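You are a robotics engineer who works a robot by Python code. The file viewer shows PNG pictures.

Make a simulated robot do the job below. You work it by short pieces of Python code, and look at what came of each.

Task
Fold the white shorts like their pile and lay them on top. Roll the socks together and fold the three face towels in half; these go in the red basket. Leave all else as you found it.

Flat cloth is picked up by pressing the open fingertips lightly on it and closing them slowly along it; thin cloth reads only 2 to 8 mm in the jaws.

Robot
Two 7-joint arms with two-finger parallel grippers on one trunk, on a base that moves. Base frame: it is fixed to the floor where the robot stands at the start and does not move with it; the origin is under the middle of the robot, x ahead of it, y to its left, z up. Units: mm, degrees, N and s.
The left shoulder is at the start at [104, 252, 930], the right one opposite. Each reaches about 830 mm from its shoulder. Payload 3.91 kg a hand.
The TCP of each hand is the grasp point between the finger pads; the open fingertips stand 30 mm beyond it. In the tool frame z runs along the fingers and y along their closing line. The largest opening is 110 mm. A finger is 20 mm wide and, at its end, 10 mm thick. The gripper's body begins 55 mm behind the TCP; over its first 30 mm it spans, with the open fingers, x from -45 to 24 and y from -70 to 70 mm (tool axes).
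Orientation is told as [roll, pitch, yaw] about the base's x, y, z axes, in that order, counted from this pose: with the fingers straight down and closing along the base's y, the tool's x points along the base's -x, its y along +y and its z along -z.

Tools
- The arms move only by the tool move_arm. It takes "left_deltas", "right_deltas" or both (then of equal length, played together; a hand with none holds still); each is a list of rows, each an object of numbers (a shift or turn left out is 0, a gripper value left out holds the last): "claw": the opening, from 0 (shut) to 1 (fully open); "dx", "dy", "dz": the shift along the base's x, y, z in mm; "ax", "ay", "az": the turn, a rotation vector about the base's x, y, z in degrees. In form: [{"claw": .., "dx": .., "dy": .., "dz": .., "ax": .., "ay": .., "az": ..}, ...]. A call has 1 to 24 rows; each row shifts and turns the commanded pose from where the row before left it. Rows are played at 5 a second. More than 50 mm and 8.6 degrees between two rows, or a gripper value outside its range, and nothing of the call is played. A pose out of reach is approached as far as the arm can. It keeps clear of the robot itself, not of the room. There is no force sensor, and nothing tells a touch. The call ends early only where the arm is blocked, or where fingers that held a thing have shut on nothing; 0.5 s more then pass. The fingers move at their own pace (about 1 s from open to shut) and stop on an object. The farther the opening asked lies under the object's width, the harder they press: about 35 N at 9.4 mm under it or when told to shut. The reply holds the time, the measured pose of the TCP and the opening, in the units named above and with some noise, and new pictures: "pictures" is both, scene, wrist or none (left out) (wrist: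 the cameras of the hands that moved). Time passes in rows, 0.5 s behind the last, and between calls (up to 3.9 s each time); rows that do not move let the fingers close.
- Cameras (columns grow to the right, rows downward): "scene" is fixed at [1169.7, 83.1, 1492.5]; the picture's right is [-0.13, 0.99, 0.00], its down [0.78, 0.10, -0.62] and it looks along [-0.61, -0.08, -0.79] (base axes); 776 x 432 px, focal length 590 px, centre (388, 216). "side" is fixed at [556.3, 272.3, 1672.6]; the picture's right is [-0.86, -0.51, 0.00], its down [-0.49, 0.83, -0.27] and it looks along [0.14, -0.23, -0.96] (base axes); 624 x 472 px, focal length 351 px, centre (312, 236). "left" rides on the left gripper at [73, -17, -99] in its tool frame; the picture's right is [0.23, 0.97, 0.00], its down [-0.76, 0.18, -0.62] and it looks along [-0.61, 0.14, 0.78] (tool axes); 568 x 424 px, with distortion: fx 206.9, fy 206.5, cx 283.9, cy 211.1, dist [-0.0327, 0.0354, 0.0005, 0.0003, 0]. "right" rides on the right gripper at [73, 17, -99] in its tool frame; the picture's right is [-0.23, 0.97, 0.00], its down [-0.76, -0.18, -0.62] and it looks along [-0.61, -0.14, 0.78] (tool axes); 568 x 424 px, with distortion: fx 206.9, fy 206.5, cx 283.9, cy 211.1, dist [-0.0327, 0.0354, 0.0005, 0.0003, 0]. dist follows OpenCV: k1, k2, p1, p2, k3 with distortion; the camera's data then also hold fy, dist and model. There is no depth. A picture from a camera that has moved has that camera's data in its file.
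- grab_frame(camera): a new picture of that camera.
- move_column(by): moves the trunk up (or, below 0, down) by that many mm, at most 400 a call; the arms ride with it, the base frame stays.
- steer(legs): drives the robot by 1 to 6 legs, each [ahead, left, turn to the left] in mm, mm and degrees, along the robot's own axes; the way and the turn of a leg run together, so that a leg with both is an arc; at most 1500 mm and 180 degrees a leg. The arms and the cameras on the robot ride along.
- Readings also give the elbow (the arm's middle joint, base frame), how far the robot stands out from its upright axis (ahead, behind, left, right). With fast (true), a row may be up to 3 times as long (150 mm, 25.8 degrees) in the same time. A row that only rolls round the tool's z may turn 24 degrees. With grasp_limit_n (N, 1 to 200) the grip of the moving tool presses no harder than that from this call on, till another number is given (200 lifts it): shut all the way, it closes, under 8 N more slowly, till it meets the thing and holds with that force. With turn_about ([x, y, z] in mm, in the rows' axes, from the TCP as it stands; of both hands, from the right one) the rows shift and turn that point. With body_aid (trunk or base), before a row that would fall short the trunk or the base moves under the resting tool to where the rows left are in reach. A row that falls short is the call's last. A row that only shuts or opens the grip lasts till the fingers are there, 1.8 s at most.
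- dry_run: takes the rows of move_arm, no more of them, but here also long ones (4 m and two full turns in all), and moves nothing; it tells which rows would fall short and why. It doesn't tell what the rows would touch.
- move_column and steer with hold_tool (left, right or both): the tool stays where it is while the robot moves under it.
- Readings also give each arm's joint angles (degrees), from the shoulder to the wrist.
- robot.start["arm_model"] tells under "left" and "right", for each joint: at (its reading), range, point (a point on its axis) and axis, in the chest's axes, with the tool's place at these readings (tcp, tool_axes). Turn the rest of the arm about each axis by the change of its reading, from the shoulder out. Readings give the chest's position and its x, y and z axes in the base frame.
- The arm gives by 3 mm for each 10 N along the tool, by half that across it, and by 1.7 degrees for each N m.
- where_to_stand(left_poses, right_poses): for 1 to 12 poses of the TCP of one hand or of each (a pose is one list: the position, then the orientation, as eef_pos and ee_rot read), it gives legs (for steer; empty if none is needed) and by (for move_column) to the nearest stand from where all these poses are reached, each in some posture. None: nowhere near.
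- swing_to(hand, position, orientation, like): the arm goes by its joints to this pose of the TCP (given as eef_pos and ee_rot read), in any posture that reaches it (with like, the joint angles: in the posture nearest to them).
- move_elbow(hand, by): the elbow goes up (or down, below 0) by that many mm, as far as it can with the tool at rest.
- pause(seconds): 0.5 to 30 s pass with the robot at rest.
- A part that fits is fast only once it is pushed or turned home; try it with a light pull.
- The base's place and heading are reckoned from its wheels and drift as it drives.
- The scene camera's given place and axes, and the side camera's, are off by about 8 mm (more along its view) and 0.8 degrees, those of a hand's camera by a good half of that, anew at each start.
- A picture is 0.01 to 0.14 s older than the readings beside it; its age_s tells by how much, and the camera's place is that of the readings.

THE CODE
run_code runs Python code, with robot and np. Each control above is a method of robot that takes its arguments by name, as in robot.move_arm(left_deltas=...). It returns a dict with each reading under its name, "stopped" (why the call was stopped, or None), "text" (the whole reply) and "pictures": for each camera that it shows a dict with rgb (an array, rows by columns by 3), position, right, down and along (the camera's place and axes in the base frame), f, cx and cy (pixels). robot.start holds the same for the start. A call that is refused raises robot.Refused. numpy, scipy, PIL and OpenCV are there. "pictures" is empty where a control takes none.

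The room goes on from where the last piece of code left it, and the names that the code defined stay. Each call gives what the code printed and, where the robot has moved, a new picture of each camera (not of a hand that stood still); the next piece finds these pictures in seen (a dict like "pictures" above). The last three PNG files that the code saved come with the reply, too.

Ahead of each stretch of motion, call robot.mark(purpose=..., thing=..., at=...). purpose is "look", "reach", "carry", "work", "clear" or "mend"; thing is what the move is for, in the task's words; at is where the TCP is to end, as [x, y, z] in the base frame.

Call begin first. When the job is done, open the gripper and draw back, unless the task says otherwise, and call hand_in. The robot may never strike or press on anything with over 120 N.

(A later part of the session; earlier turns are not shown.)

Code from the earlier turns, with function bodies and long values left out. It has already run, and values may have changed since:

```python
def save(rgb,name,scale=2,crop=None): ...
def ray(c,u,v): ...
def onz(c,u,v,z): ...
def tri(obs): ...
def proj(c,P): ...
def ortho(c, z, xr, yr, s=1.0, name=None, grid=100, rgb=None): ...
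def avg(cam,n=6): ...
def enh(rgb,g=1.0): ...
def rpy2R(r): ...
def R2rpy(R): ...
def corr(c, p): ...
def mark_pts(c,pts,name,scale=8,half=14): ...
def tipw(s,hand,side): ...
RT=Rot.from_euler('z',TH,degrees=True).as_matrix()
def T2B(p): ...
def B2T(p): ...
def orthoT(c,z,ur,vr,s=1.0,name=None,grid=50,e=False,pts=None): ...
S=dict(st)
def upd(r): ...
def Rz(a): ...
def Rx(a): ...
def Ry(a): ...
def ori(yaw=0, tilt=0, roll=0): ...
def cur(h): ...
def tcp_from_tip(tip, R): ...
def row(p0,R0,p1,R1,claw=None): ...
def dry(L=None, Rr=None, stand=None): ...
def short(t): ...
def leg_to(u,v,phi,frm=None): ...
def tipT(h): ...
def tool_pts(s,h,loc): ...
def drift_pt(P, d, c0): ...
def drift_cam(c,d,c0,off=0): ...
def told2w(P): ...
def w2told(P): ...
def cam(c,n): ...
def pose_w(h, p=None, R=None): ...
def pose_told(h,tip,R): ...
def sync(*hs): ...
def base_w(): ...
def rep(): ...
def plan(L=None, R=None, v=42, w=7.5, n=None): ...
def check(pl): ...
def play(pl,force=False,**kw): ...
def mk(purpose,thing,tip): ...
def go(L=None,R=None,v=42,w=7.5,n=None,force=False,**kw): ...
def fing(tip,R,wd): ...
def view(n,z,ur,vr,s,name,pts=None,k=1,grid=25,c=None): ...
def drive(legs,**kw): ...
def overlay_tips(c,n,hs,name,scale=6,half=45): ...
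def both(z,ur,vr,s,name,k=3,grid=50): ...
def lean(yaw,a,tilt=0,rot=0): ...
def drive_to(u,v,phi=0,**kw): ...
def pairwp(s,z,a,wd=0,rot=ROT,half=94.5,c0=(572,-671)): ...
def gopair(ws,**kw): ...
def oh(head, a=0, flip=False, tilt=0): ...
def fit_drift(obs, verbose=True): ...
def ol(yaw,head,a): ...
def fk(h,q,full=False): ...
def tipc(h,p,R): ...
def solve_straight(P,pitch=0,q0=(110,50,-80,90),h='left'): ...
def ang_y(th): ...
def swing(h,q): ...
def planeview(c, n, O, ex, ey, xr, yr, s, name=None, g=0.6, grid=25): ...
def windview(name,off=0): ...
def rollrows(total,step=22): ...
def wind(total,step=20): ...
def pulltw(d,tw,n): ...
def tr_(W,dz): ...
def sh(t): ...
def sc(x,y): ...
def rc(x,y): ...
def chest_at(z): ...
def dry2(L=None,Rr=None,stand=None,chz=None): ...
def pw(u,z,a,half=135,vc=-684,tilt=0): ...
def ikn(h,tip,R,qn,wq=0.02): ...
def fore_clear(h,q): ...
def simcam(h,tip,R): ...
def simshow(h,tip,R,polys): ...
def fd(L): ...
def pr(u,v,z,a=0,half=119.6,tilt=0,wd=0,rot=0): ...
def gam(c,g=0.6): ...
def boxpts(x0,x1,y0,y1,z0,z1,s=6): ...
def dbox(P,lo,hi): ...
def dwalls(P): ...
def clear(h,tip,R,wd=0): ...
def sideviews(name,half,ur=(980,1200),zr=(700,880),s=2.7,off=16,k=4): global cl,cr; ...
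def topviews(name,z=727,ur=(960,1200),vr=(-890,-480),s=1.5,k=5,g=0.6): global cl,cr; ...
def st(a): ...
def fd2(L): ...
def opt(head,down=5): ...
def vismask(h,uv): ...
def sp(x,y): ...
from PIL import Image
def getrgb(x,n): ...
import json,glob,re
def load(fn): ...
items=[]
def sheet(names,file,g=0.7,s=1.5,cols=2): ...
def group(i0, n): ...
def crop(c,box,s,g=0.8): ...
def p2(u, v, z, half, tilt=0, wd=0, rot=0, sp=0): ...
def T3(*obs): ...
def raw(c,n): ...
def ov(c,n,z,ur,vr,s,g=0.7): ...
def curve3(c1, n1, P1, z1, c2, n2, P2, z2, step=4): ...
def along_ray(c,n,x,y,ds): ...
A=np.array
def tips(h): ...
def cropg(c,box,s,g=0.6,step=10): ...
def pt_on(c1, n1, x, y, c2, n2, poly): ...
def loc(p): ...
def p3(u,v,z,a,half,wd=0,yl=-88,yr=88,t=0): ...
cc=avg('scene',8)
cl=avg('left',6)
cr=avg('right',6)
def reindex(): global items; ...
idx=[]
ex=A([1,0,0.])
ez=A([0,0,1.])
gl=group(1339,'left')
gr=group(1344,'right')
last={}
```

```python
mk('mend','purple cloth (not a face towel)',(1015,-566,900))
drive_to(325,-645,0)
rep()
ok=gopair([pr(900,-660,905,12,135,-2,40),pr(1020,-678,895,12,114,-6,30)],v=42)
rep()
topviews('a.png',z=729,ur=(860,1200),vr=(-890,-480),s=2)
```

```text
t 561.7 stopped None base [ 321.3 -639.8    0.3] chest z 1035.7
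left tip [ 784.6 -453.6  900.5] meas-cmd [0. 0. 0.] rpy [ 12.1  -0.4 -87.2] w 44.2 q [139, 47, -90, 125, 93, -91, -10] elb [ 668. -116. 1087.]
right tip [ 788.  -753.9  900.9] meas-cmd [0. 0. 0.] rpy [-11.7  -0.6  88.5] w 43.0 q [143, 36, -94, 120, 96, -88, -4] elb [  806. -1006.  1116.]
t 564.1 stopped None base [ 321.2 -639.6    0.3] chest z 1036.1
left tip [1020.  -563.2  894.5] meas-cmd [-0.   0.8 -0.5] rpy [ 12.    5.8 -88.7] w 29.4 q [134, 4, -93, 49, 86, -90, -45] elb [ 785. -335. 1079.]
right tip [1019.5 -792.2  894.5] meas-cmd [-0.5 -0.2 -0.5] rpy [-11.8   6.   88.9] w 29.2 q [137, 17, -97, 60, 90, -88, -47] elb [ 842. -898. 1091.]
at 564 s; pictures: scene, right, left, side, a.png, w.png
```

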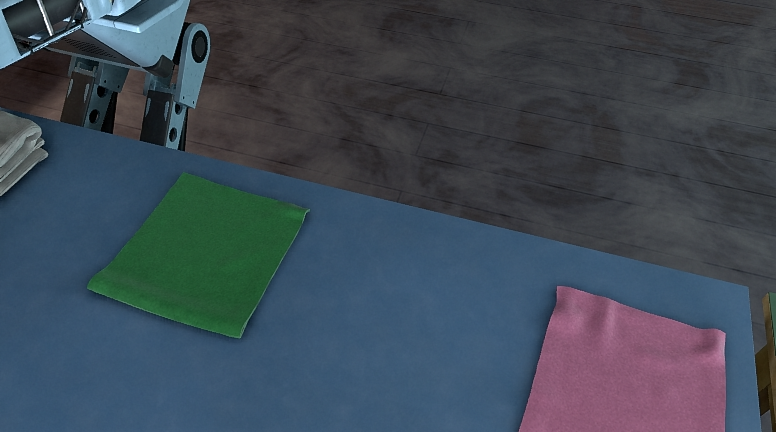

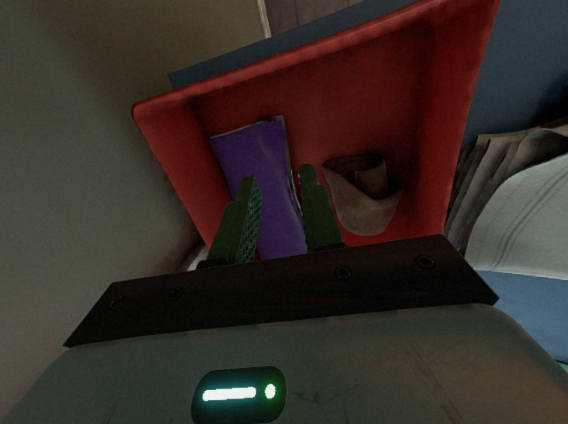

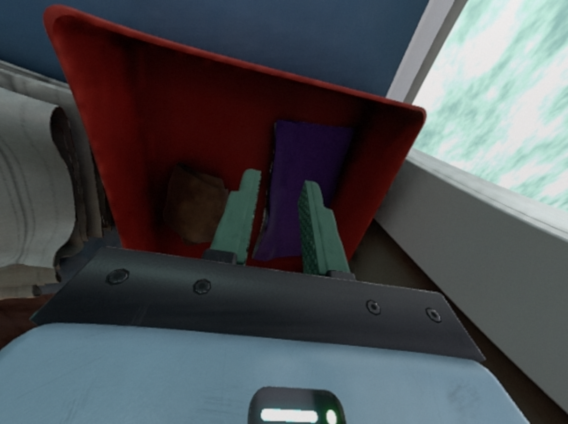

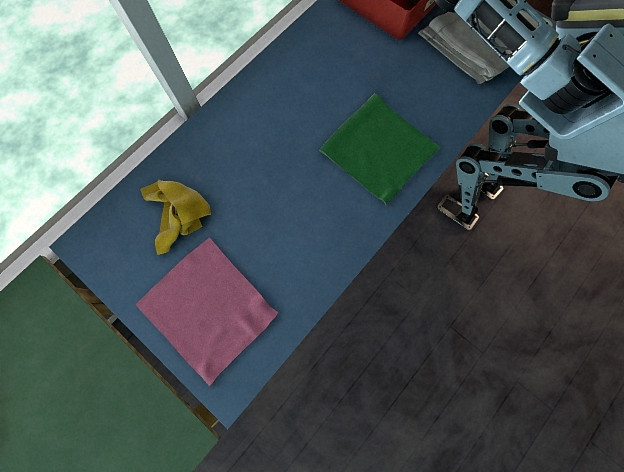

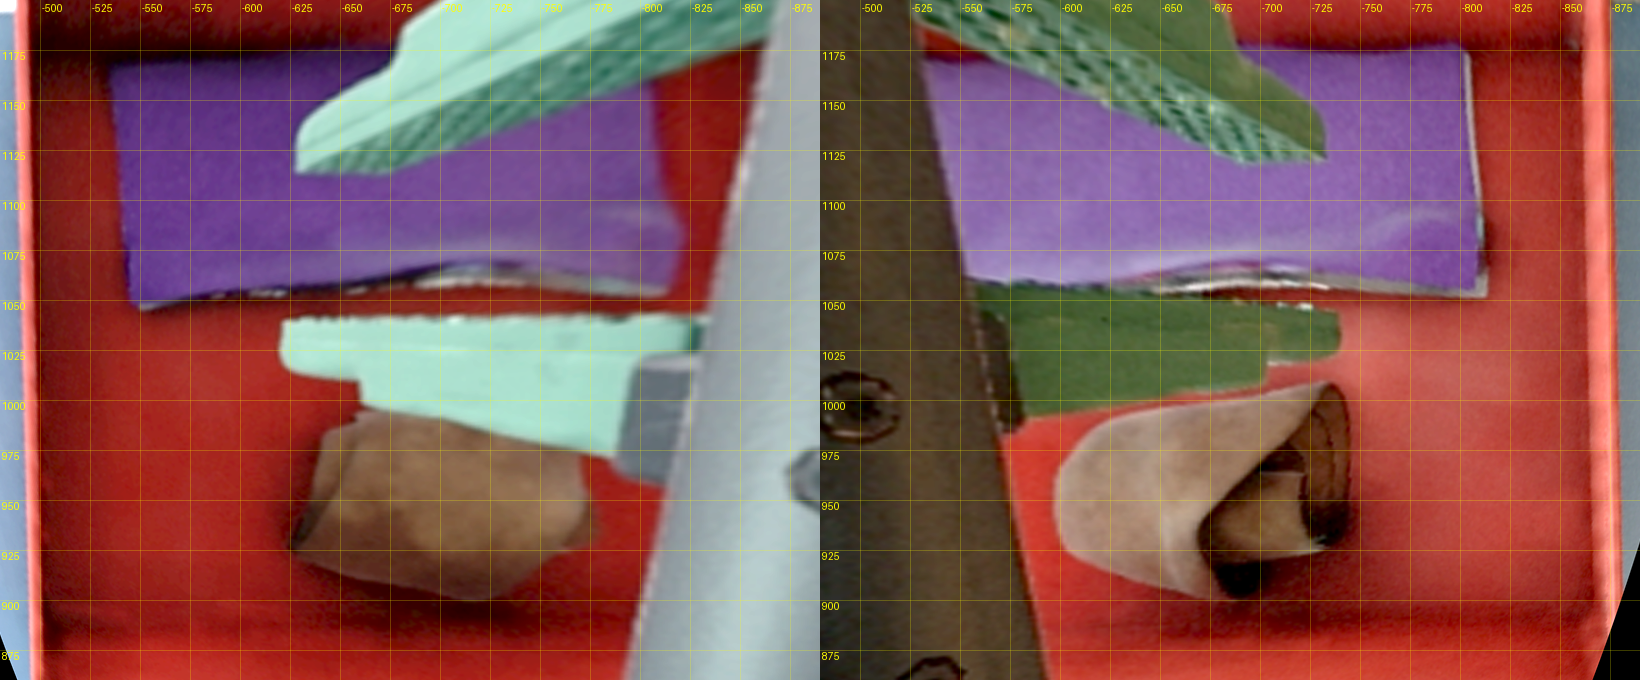

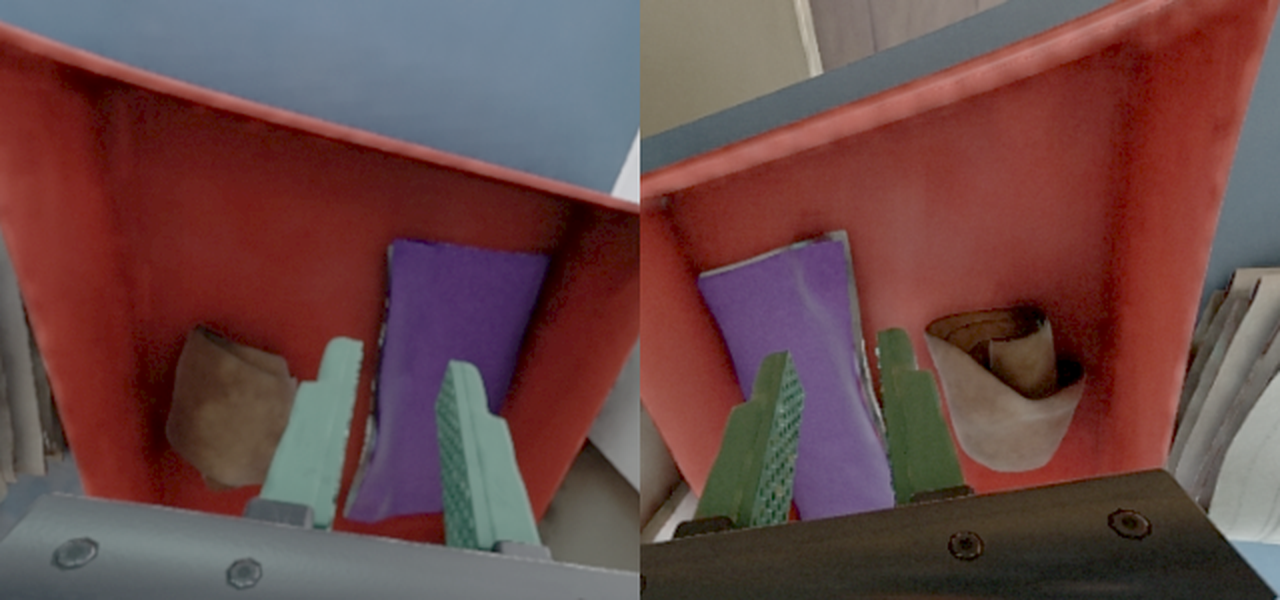

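```python
Image.fromarray(np.hstack([view('left',823,(850,1210),(-900,-470),2,None,c=gam(cl,0.6),grid=25),view('right',823,(850,1210),(-900,-470),2,None,c=gam(cr,0.6),grid=25)])).save('a.png')
```

```text
at 564 s; pictures: a.png
```

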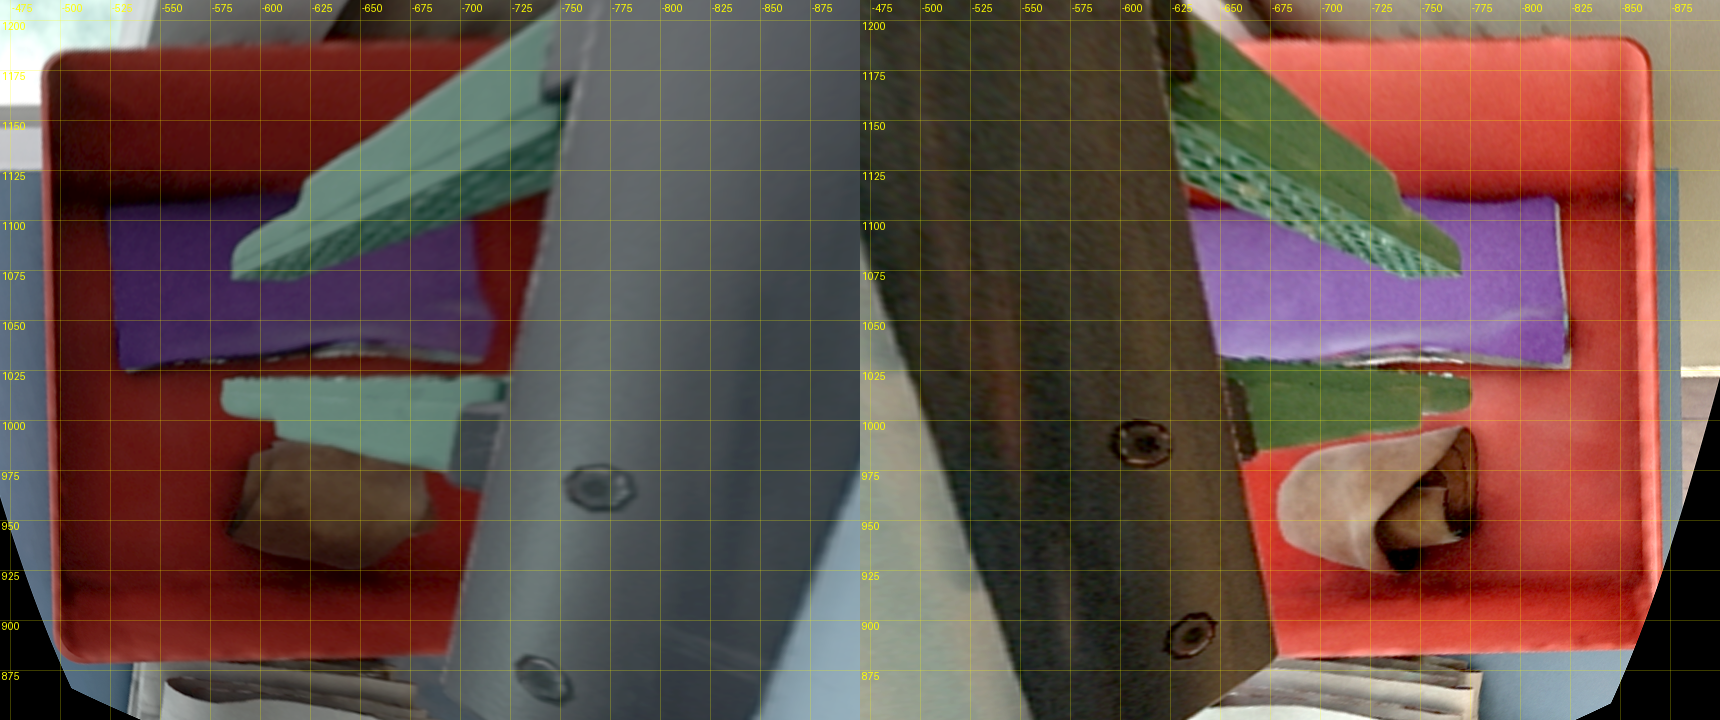

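```python
fd([(cl,'left',(878,-496,823),(875,-494)),(cl,'left',(1184,-490,823),(1178,-494)),(cr,'right',(1192,-865,823),(1178,-872)),(cr,'right',(886,-872,823),(875,-872))])
rep()
sc=cam(cc,'scene');Am=np.zeros((3,3));bm=np.zeros(3)
for (bu,bv,ph),(x,y) in[((257.4,538.5,0.1),(620,152)),((196.5,-178.8,-0.6),(257,56))]:
    o,d=ray(sc,x,y);o=B2T(o);d=RT.T@d;c,Cm=chest_at(1036.3);M=Rz(ph);c=A([bu,bv,0])+M@c;Cm=M@Cm
    o=Cm.T@(o-c);d=Cm.T@d;Mx=np.eye(3)-np.outer(d,d);Am+=Mx;bm+=Mx@o
hk=np.linalg.solve(Am,bm);print('hook in chest',hk.round())
for z in(1036,990,946):
    c,Cm=chest_at(z);print(z,(c+Cm@hk).round(),(c+Cm@(hk+[-15,0,-40])).round())
bw=base_w()
for chz in(1036,990,960):
    res=[]
    for a in(0,2,4,6,8,10):
        w=pr(1052,-678,733,a,112,-6)
        res.append(sh(dry2(L=[w[0]],Rr=[w[1]],stand=tuple(bw),chz=chz))[:2])
    print(chz,res)
```

```text
drift [-85.33  19.36  -7.67] was [-80.1   5.3   0. ] -6.45 res [-1.4 -1.3  1.3 -1.5  1.3  1.4 -1.3  1.3]
t 564.1 stopped None base [ 313.5 -626.7   -0.9] chest z 1036.1
left tip [1013.8 -565.2  894.5] meas-cmd [ 0.   0.8 -0.5] rpy [ 12.    5.8 -89.9] w 29.4 q [134, 4, -93, 49, 86, -90, -45] elb [ 785. -335. 1079.]
right tip [1008.4 -794.1  894.5] meas-cmd [-0.5 -0.2 -0.5] rpy [-11.8   6.   87.7] w 29.2 q [137, 17, -97, 60, 90, -88, -47] elb [ 842. -898. 1091.]
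hook in chest [ 140.  -80. -218.]
1036 [ 63. -79. 777.] [ 28. -79. 752.]
990 [ 61. -79. 731.] [ 25. -79. 708.]
946 [ 58. -79. 688.] [ 21. -79. 667.]
1036 ['le', 'le', 'le', 'le', 'le', 'le']
990 ['le', 'le', 'le', 'le', 'le', 'OK']
960 ['le', 'le', 'le', 'le', 'OK', 'OK']
at 564 s; pictures: scene, side
```

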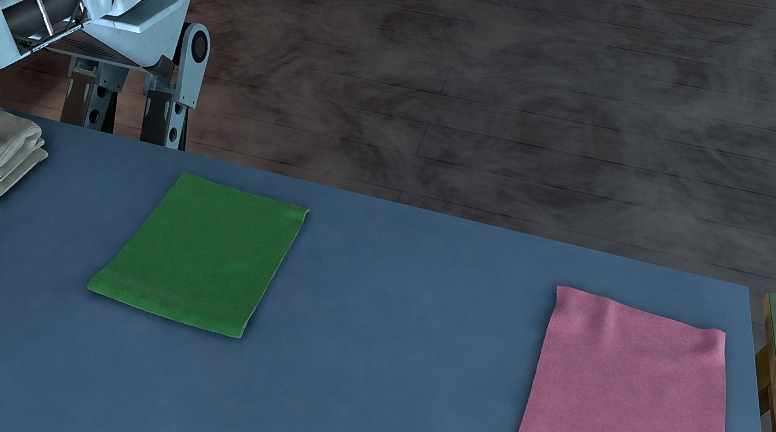

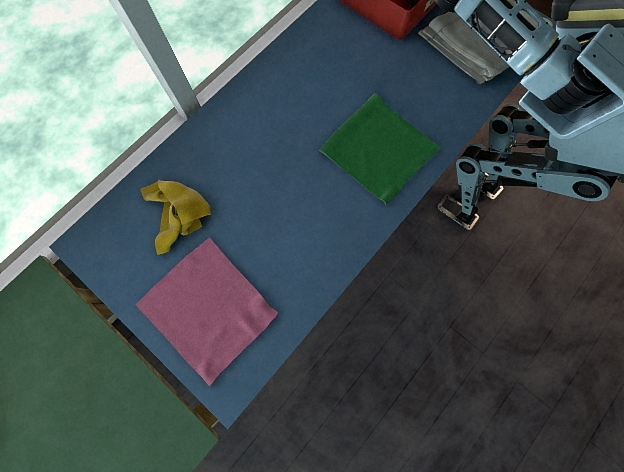

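```python
mk('mend','purple cloth (not a face towel)',(1040,-562,780))
r=upd(robot.move_column(by=-85));sync();print(r['stopped'])
ok=gopair([pr(1036,-678,778,8,116,-6,30)],v=25)
rep()
cl=avg('left',12);cr=avg('right',12)
Image.fromarray(np.hstack([crop(cl,(200,80,410,270),4,0.45),crop(cr,(160,80,370,270),4,0.45)])).save('a.png')
Image.fromarray(np.hstack([view('left',730,(1010,1180),(-830,-520),2.7,None,c=gam(cl,0.5),grid=10),view('right',730,(1010,1180),(-830,-520),2.7,None,c=gam(cr,0.5),grid=10)])).save('b.png')
```

```text
None
t 566.7 stopped None base [ 313.6 -626.7   -0.9] chest z 952.8
left tip [1036.3 -562.   777.1] meas-cmd [ 0.3  0.  -0.9] rpy [  7.9   5.9 -89.1] w 29.4 q [124, -3, -59, 40, 52, -102, -54] elb [ 808. -365.  925.]
right tip [1036.3 -793.1  776.2] meas-cmd [ 0.3  0.9 -1.8] rpy [-8.2  6.2 88.9] w 29.2 q [123, 10, -62, 51, 57, -103, -57] elb [ 867. -860.  920.]
at 567 s; pictures: scene, right, left, side, a.png, b.png
```

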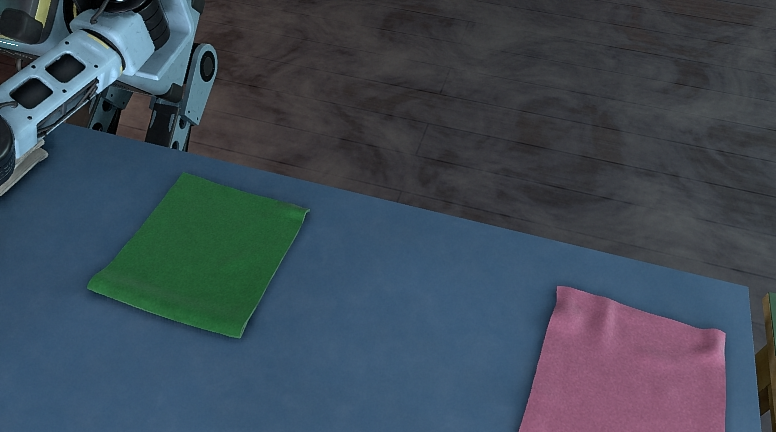

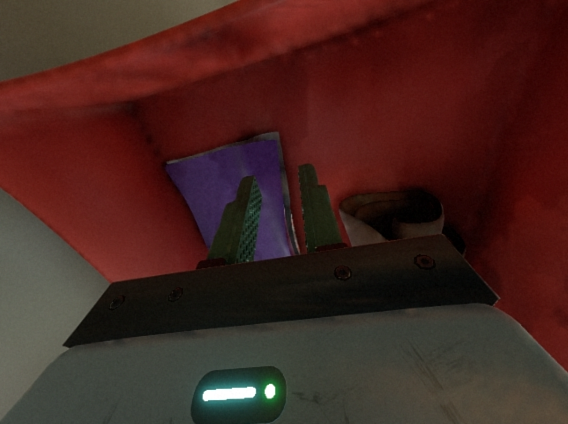

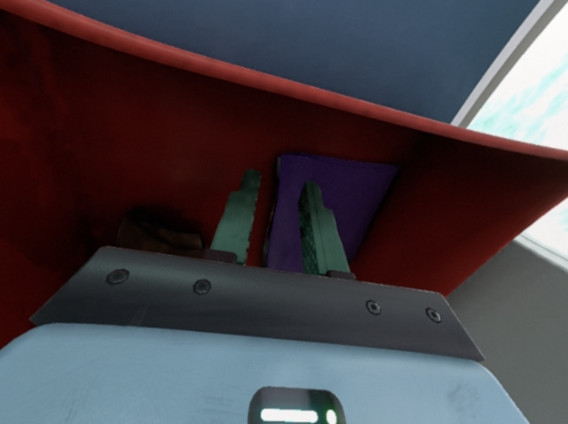

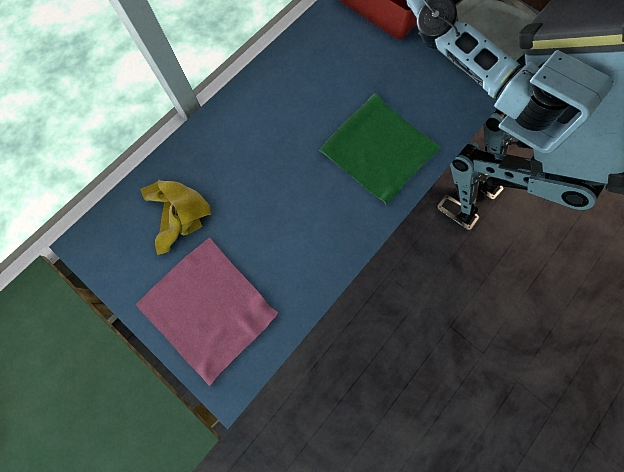

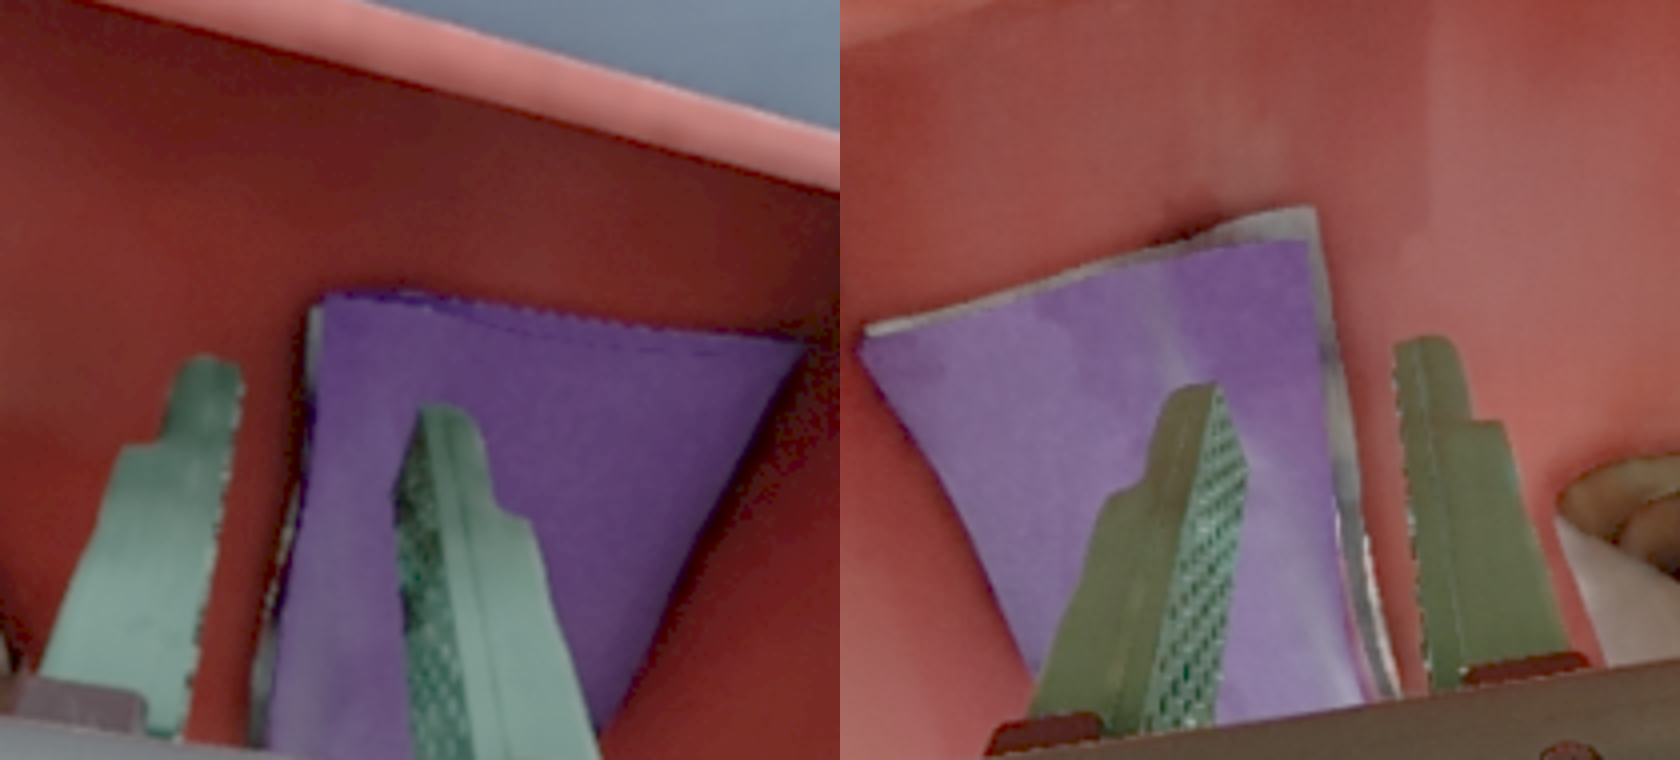

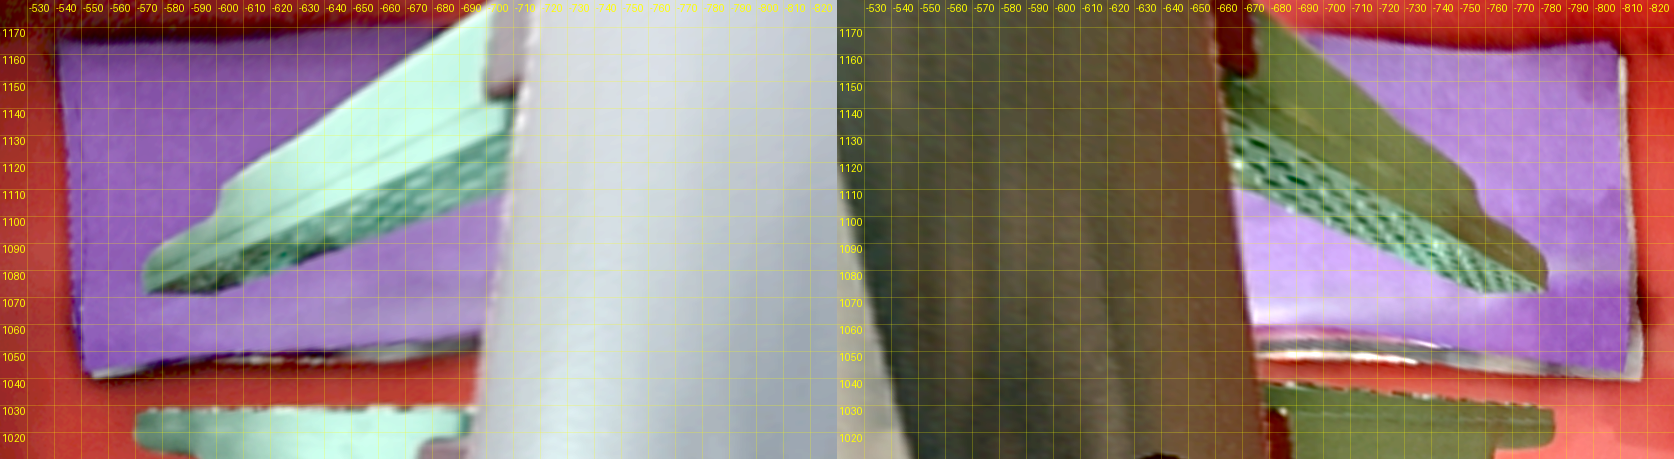

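```python
w=pr(1051,-681,725,7,109,-3,26)
print(clear('left',*w[0][:2],26),clear('right',*w[1][:2],26),sh(dry(L=[w[0]],Rr=[w[1]])))
for h,x in zip(('left','right'),w):
    q,e=ikn(h,x[0],x[1],A(S[h+'_joint angles'],float));print(h,q.round(),e,fore_clear(h,q))
```

```text
{'body': 52, 'cam': 15, 'fing': 62, 'cyl': 53, 'wrist': 91, 'roll': 27, 'low': 722, 'umax': 1076} {'body': 54, 'cam': 15, 'fing': 64, 'cyl': 54, 'wrist': 92, 'roll': 27, 'low': 722, 'umax': 1076} OK
left [122.  -7. -59.  27.  52. -93. -60.] 0.009607640149511099 39
right [120.   8. -62.  42.  58. -96. -62.] 0.003349542277078399 36
at 567 s; pictures: scene, side
```

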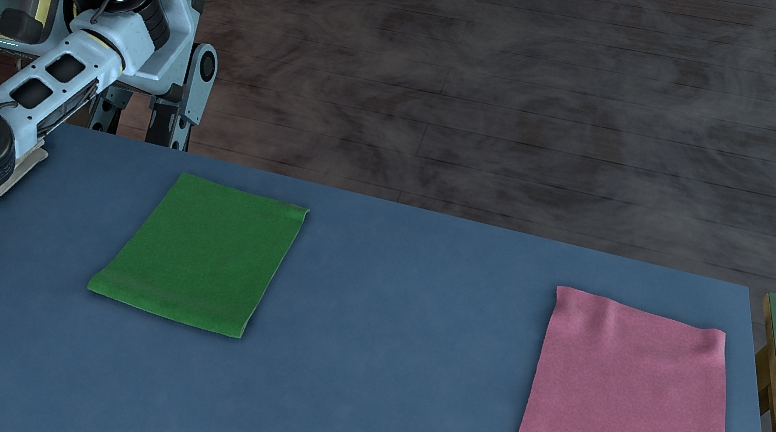

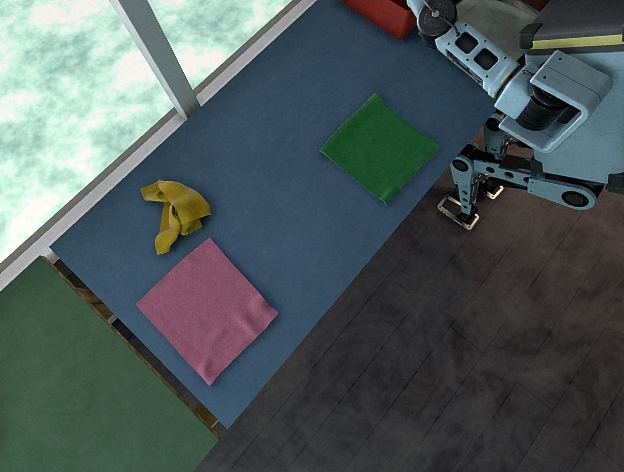

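```python
mk('mend','white and purple cloths (not face towels)',(1051,-572,726))
ok=gopair([pr(1051,-681,726,7,109,-5,26)],v=16)
rep()
cl=avg('left',6);cr=avg('right',6)
Image.fromarray(np.hstack([crop(cl,(220,110,400,260),4.7,0.45),crop(cr,(160,110,340,260),4.7,0.45)])).save('a.png')
```

```text
t 568.1 stopped None base [ 313.5 -626.7   -0.9] chest z 953.0
left tip [1050.  -570.4  730.9] meas-cmd [-1.   1.6  4.9] rpy [  6.9   5.2 -89.2] w 26.4 q [124, -10, -59, 20, 51, -93, -62] elb [ 805. -411.  929.]
right tip [1050.  -789.8  727.9] meas-cmd [-1.   0.2  1.9] rpy [-7.   4.9 89.5] w 26.4 q [120, 7, -62, 41, 56, -97, -62] elb [ 865. -840.  905.]
at 568 s; pictures: scene, right, left, side, a.png
```

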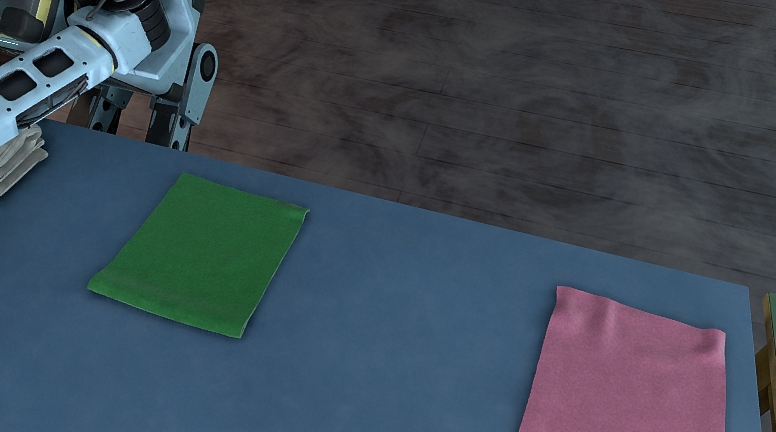

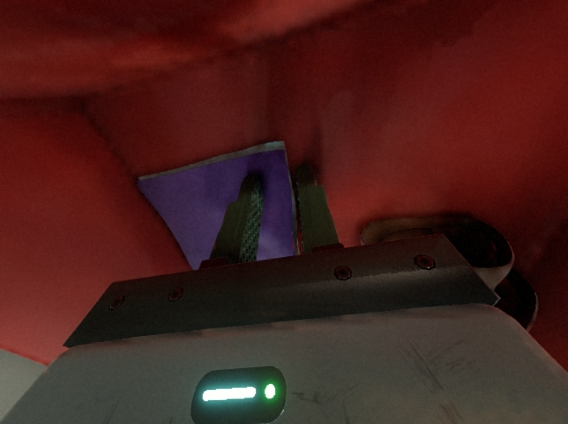

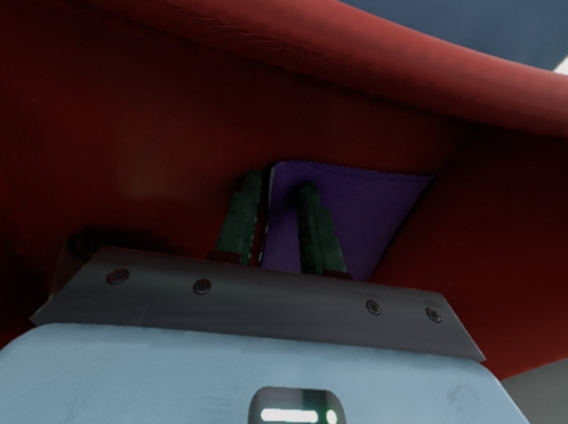

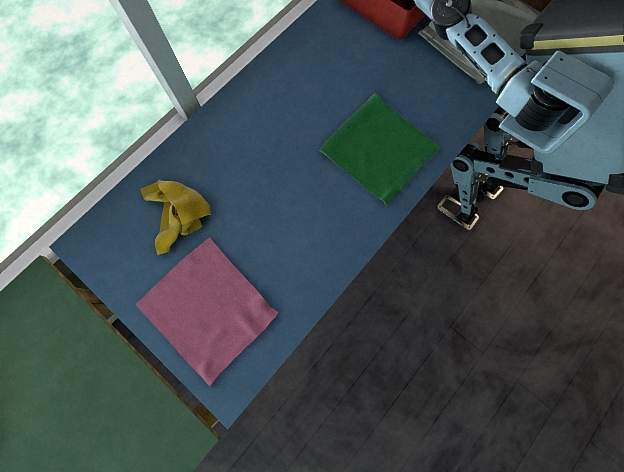

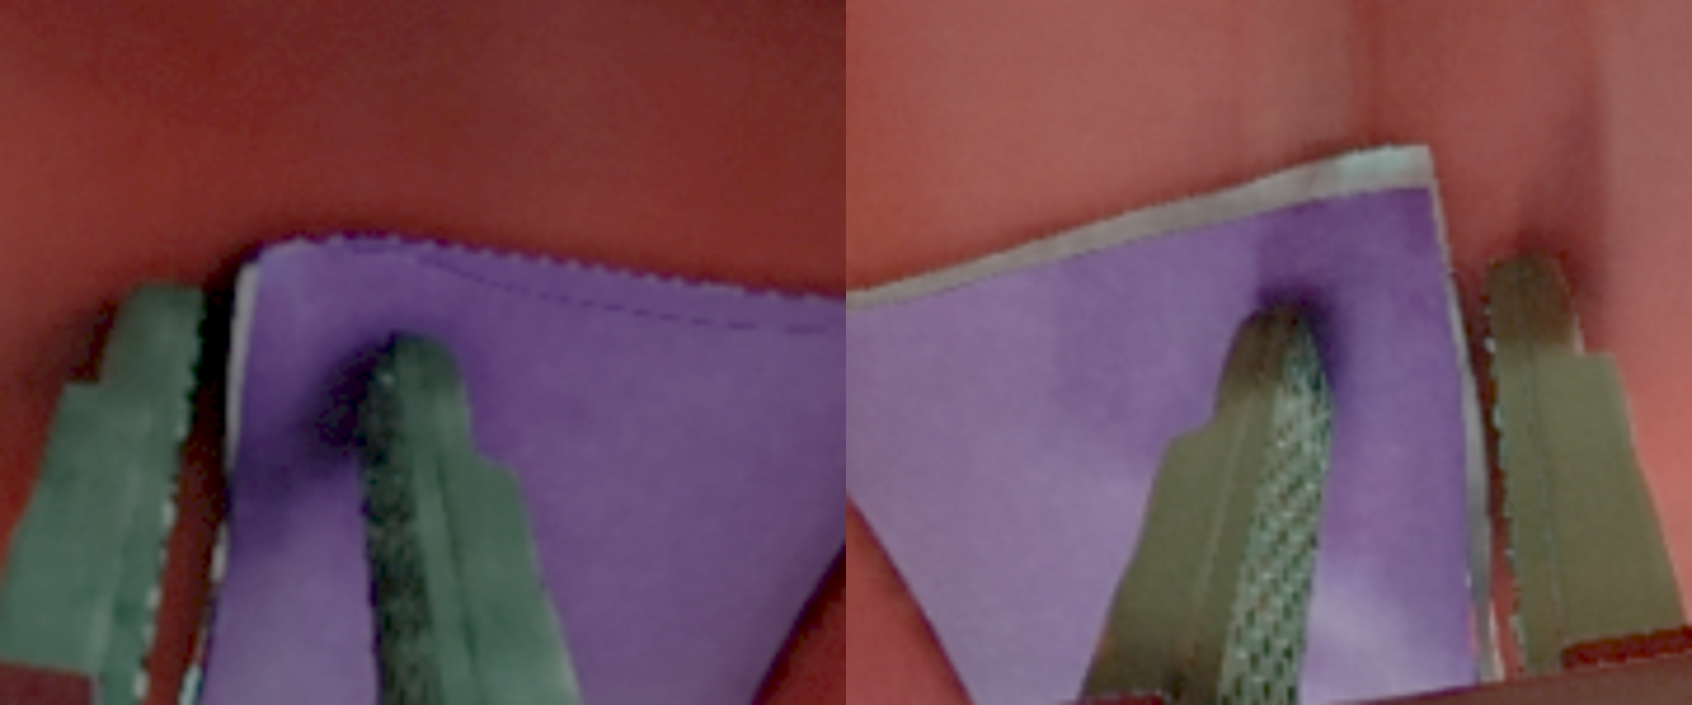

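```python
w=pr(1050,-681,725.5,7,109,-5,0)
ok=go(L=[(w[0][0]+[0,1,2.5],w[0][1],0)],R=[w[1]],n=[6])
rep()
cl=avg('left',3);cr=avg('right',3)
Image.fromarray(np.hstack([crop(cl,(220,110,400,260),4.7,0.45),crop(cr,(160,110,340,260),4.7,0.45)])).save('a.png')
```

```text
t 575.0 stopped None base [ 313.6 -626.7   -0.9] chest z 953.0
left tip [1051.4 -570.9  730.5] meas-cmd [1.4 0.1 2.5] rpy [  7.2   5.  -89. ] w 2.8 q [124, -10, -59, 22, 50, -93, -61] elb [ 805. -409.  926.]
right tip [1050.8 -788.9  727.6] meas-cmd [0.8 1.1 2.1] rpy [-7.6  4.7 89.5] w 6.6 q [120, 8, -62, 43, 56, -97, -61] elb [ 865. -843.  902.]
at 575 s; pictures: scene, right, left, side, a.png
```

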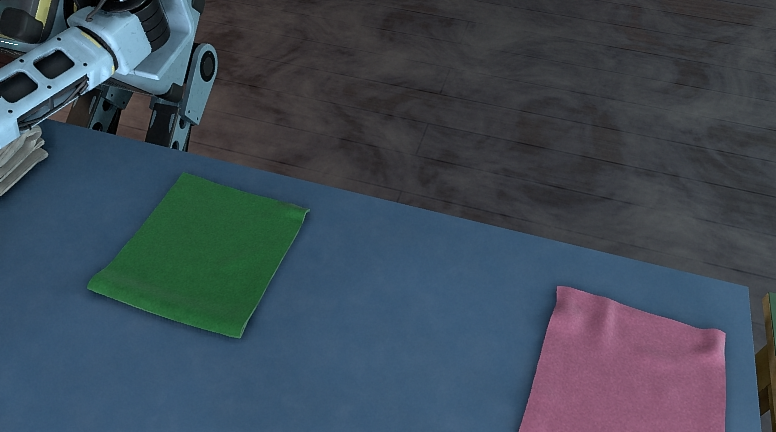

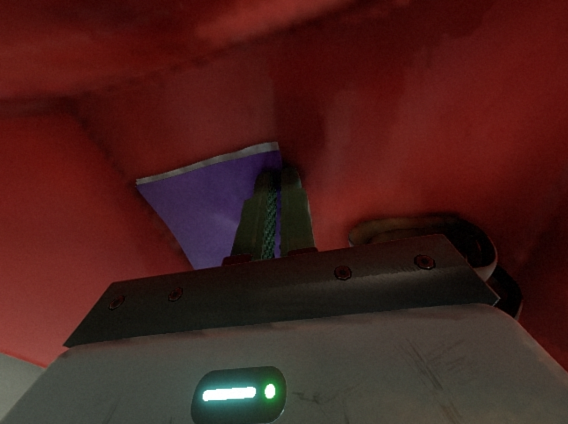

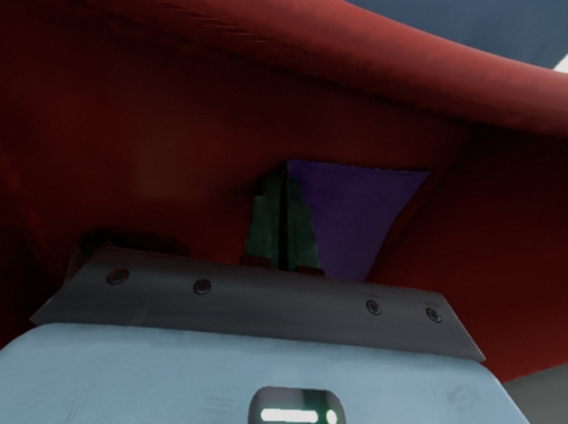

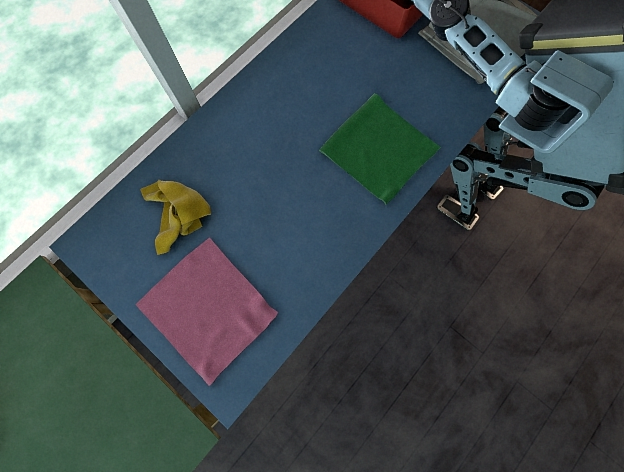

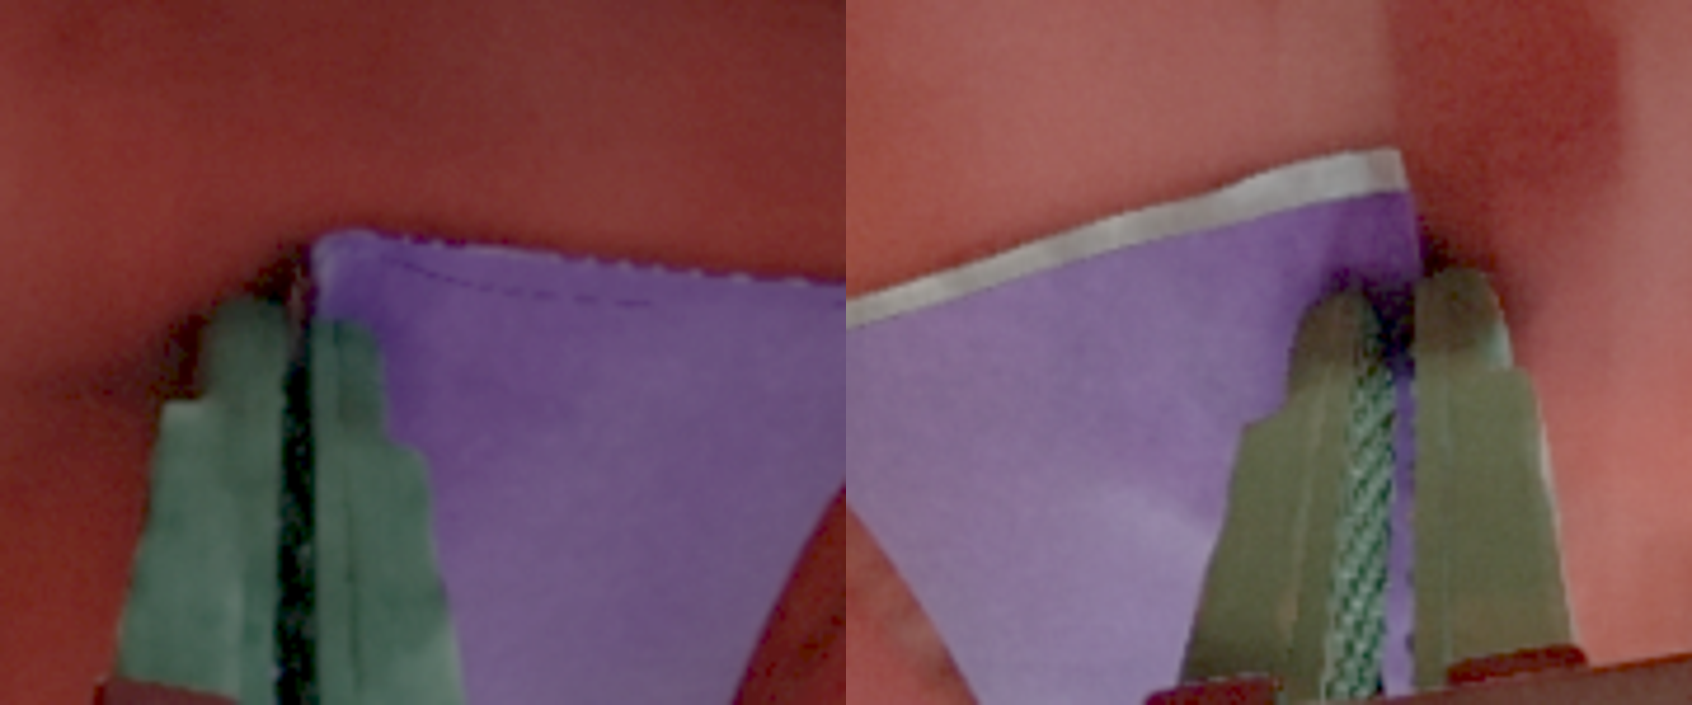

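```python
ok=gopair([pr(1062,-681,765,12,108,-5,0)],v=14)
rep()
cl=avg('left',3);cr=avg('right',3)
Image.fromarray(np.hstack([crop(cl,(220,110,400,260),4.7,0.45),crop(cr,(160,110,340,260),4.7,0.45)])).save('a.png')
```

```text
STOPPED stopped in row 3 (right hand): the held thing left the tool; the commanded pose is now the measured one
t 576.0 stopped stopped in row 3 (right hand): the held thing left the tool; the commanded pose is now the measured one base [ 313.5 -626.7   -0.9] chest z 952.7
left tip [1062.9 -572.7  764.1] meas-cmd [0. 0. 0.] rpy [ 12.    5.2 -88.7] w 2.8 q [125, -7, -59, 29, 49, -94, -58] elb [ 807. -394.  933.]
right tip [1062.9 -789.1  763. ] meas-cmd [0. 0. 0.] rpy [-12.2   4.9  89. ] w 0.0 q [122, 8, -61, 46, 54, -97, -60] elb [ 867. -848.  916.]
at 576 s; pictures: scene, right, left, side, a.png
```

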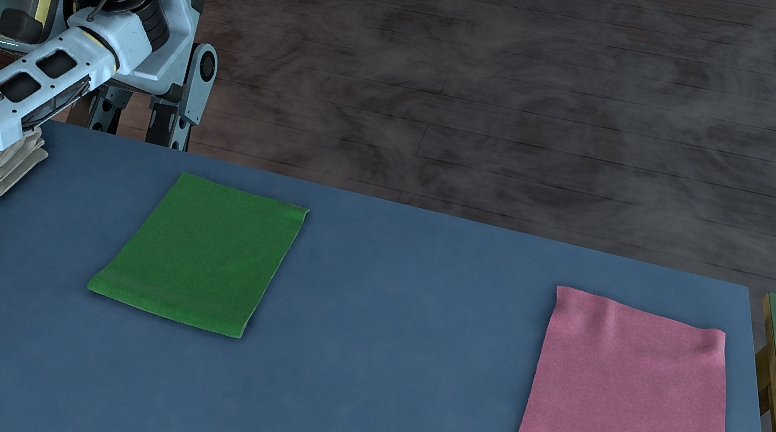

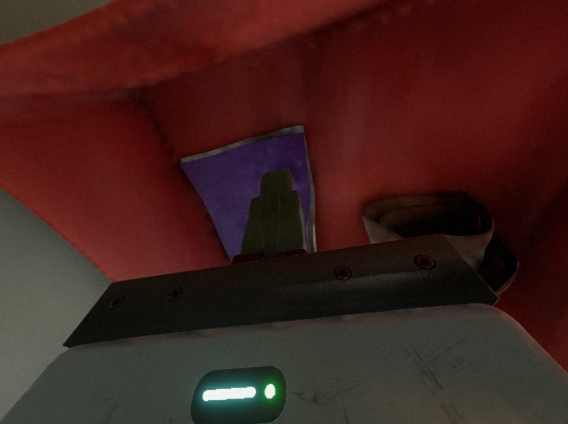

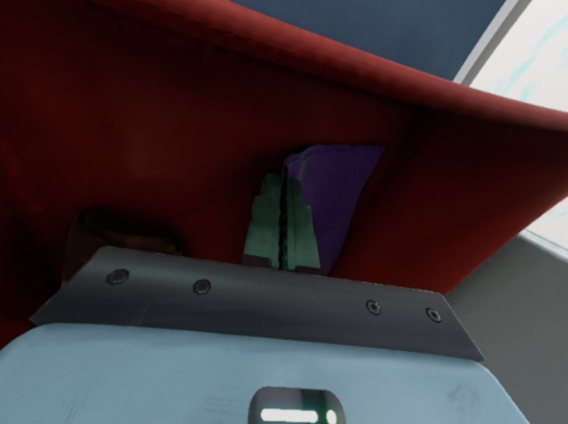

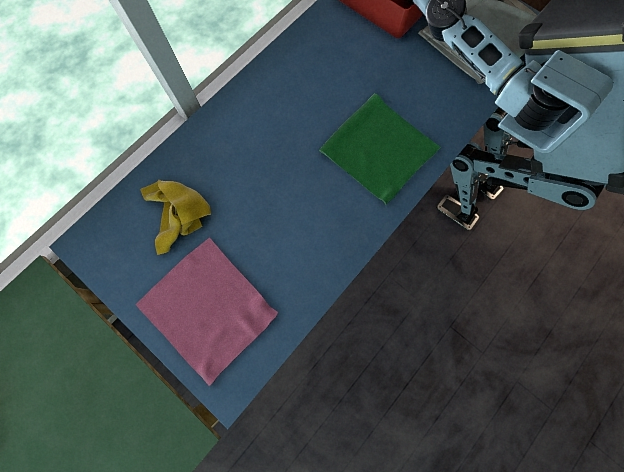

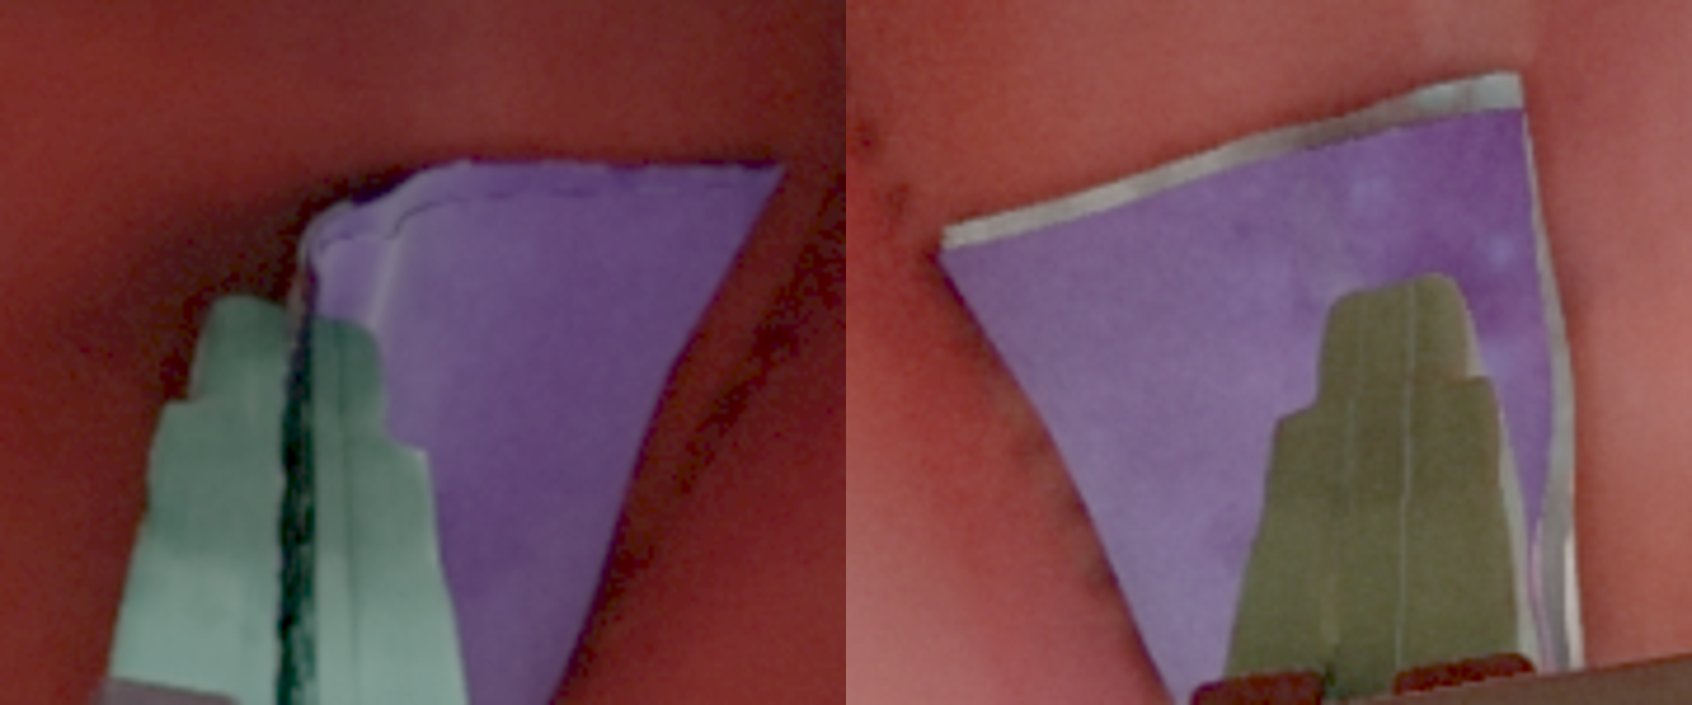

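```python
cr=avg('right',8)
Image.fromarray(np.array(view('right',728,(1000,1190),(-840,-620),4,None,c=gam(cr,0.5),grid=10))).save('b.png')
```

```text
at 576 s; pictures: b.png
```

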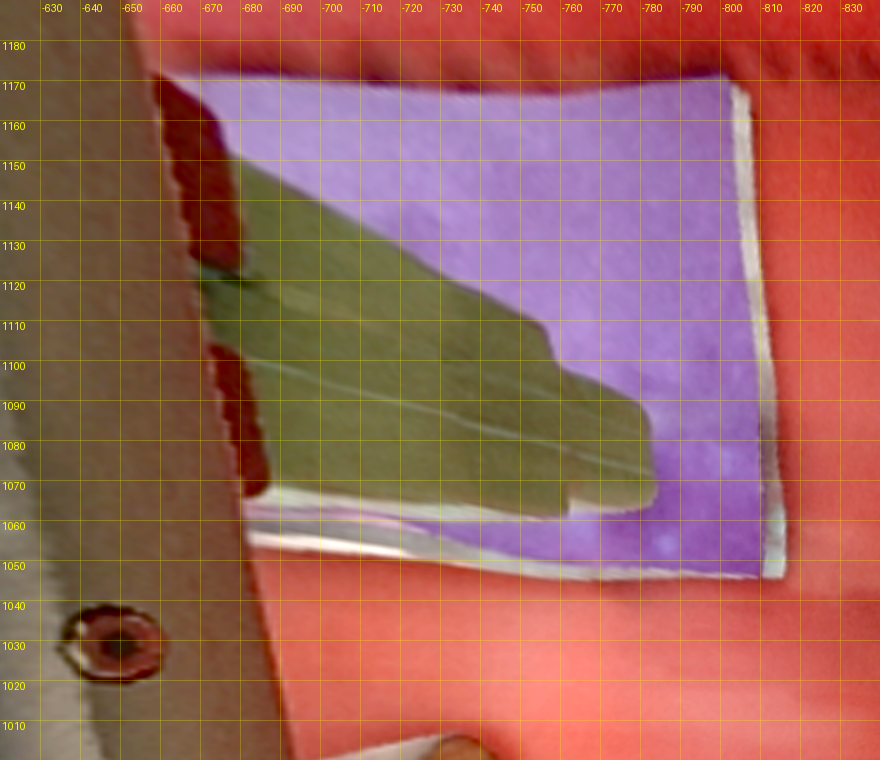

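```python
for a in(3,4,5,6):
    w=pr(1063,-681,725,a,108,-5,42)[1];t=sh(dry(Rr=[w]));print(a,t,clear('right',w[0],w[1],42))
    if t=='OK':break
mk('mend','white and purple cloths (not face towels)',w[0])
ok=go(R=[(w[0]+[0,0,22],w[1],42),w,(w[0]+[-2,0,0],w[1],0)],v=[20,12,10],n=[4,2,8])
rep()
cr=avg('right',3)
Image.fromarray(crop(cr,(160,110,340,260),4.7,0.45)).save('a.png')
```

```text
3 OK {'body': 39, 'cam': 21, 'fing': 65, 'cyl': 60, 'wrist': 98, 'roll': 31, 'low': 723, 'umax': 1096}
t 585.5 stopped None base [ 313.6 -626.7   -0.9] chest z 952.4
left tip [1062.8 -572.7  764. ] meas-cmd [-0.1 -0.  -0.1] rpy [ 11.9   5.2 -88.7] w 2.8 q [125, -8, -59, 29, 49, -94, -58] elb [ 807. -394.  933.]
right tip [1060.2 -789.2  727.7] meas-cmd [-0.8 -0.2  2.7] rpy [-4.   4.9 89.9] w 6.8 q [124, -2, -58, 22, 52, -95, -72] elb [ 860. -792.  928.]
at 586 s; pictures: scene, right, side, a.png
```

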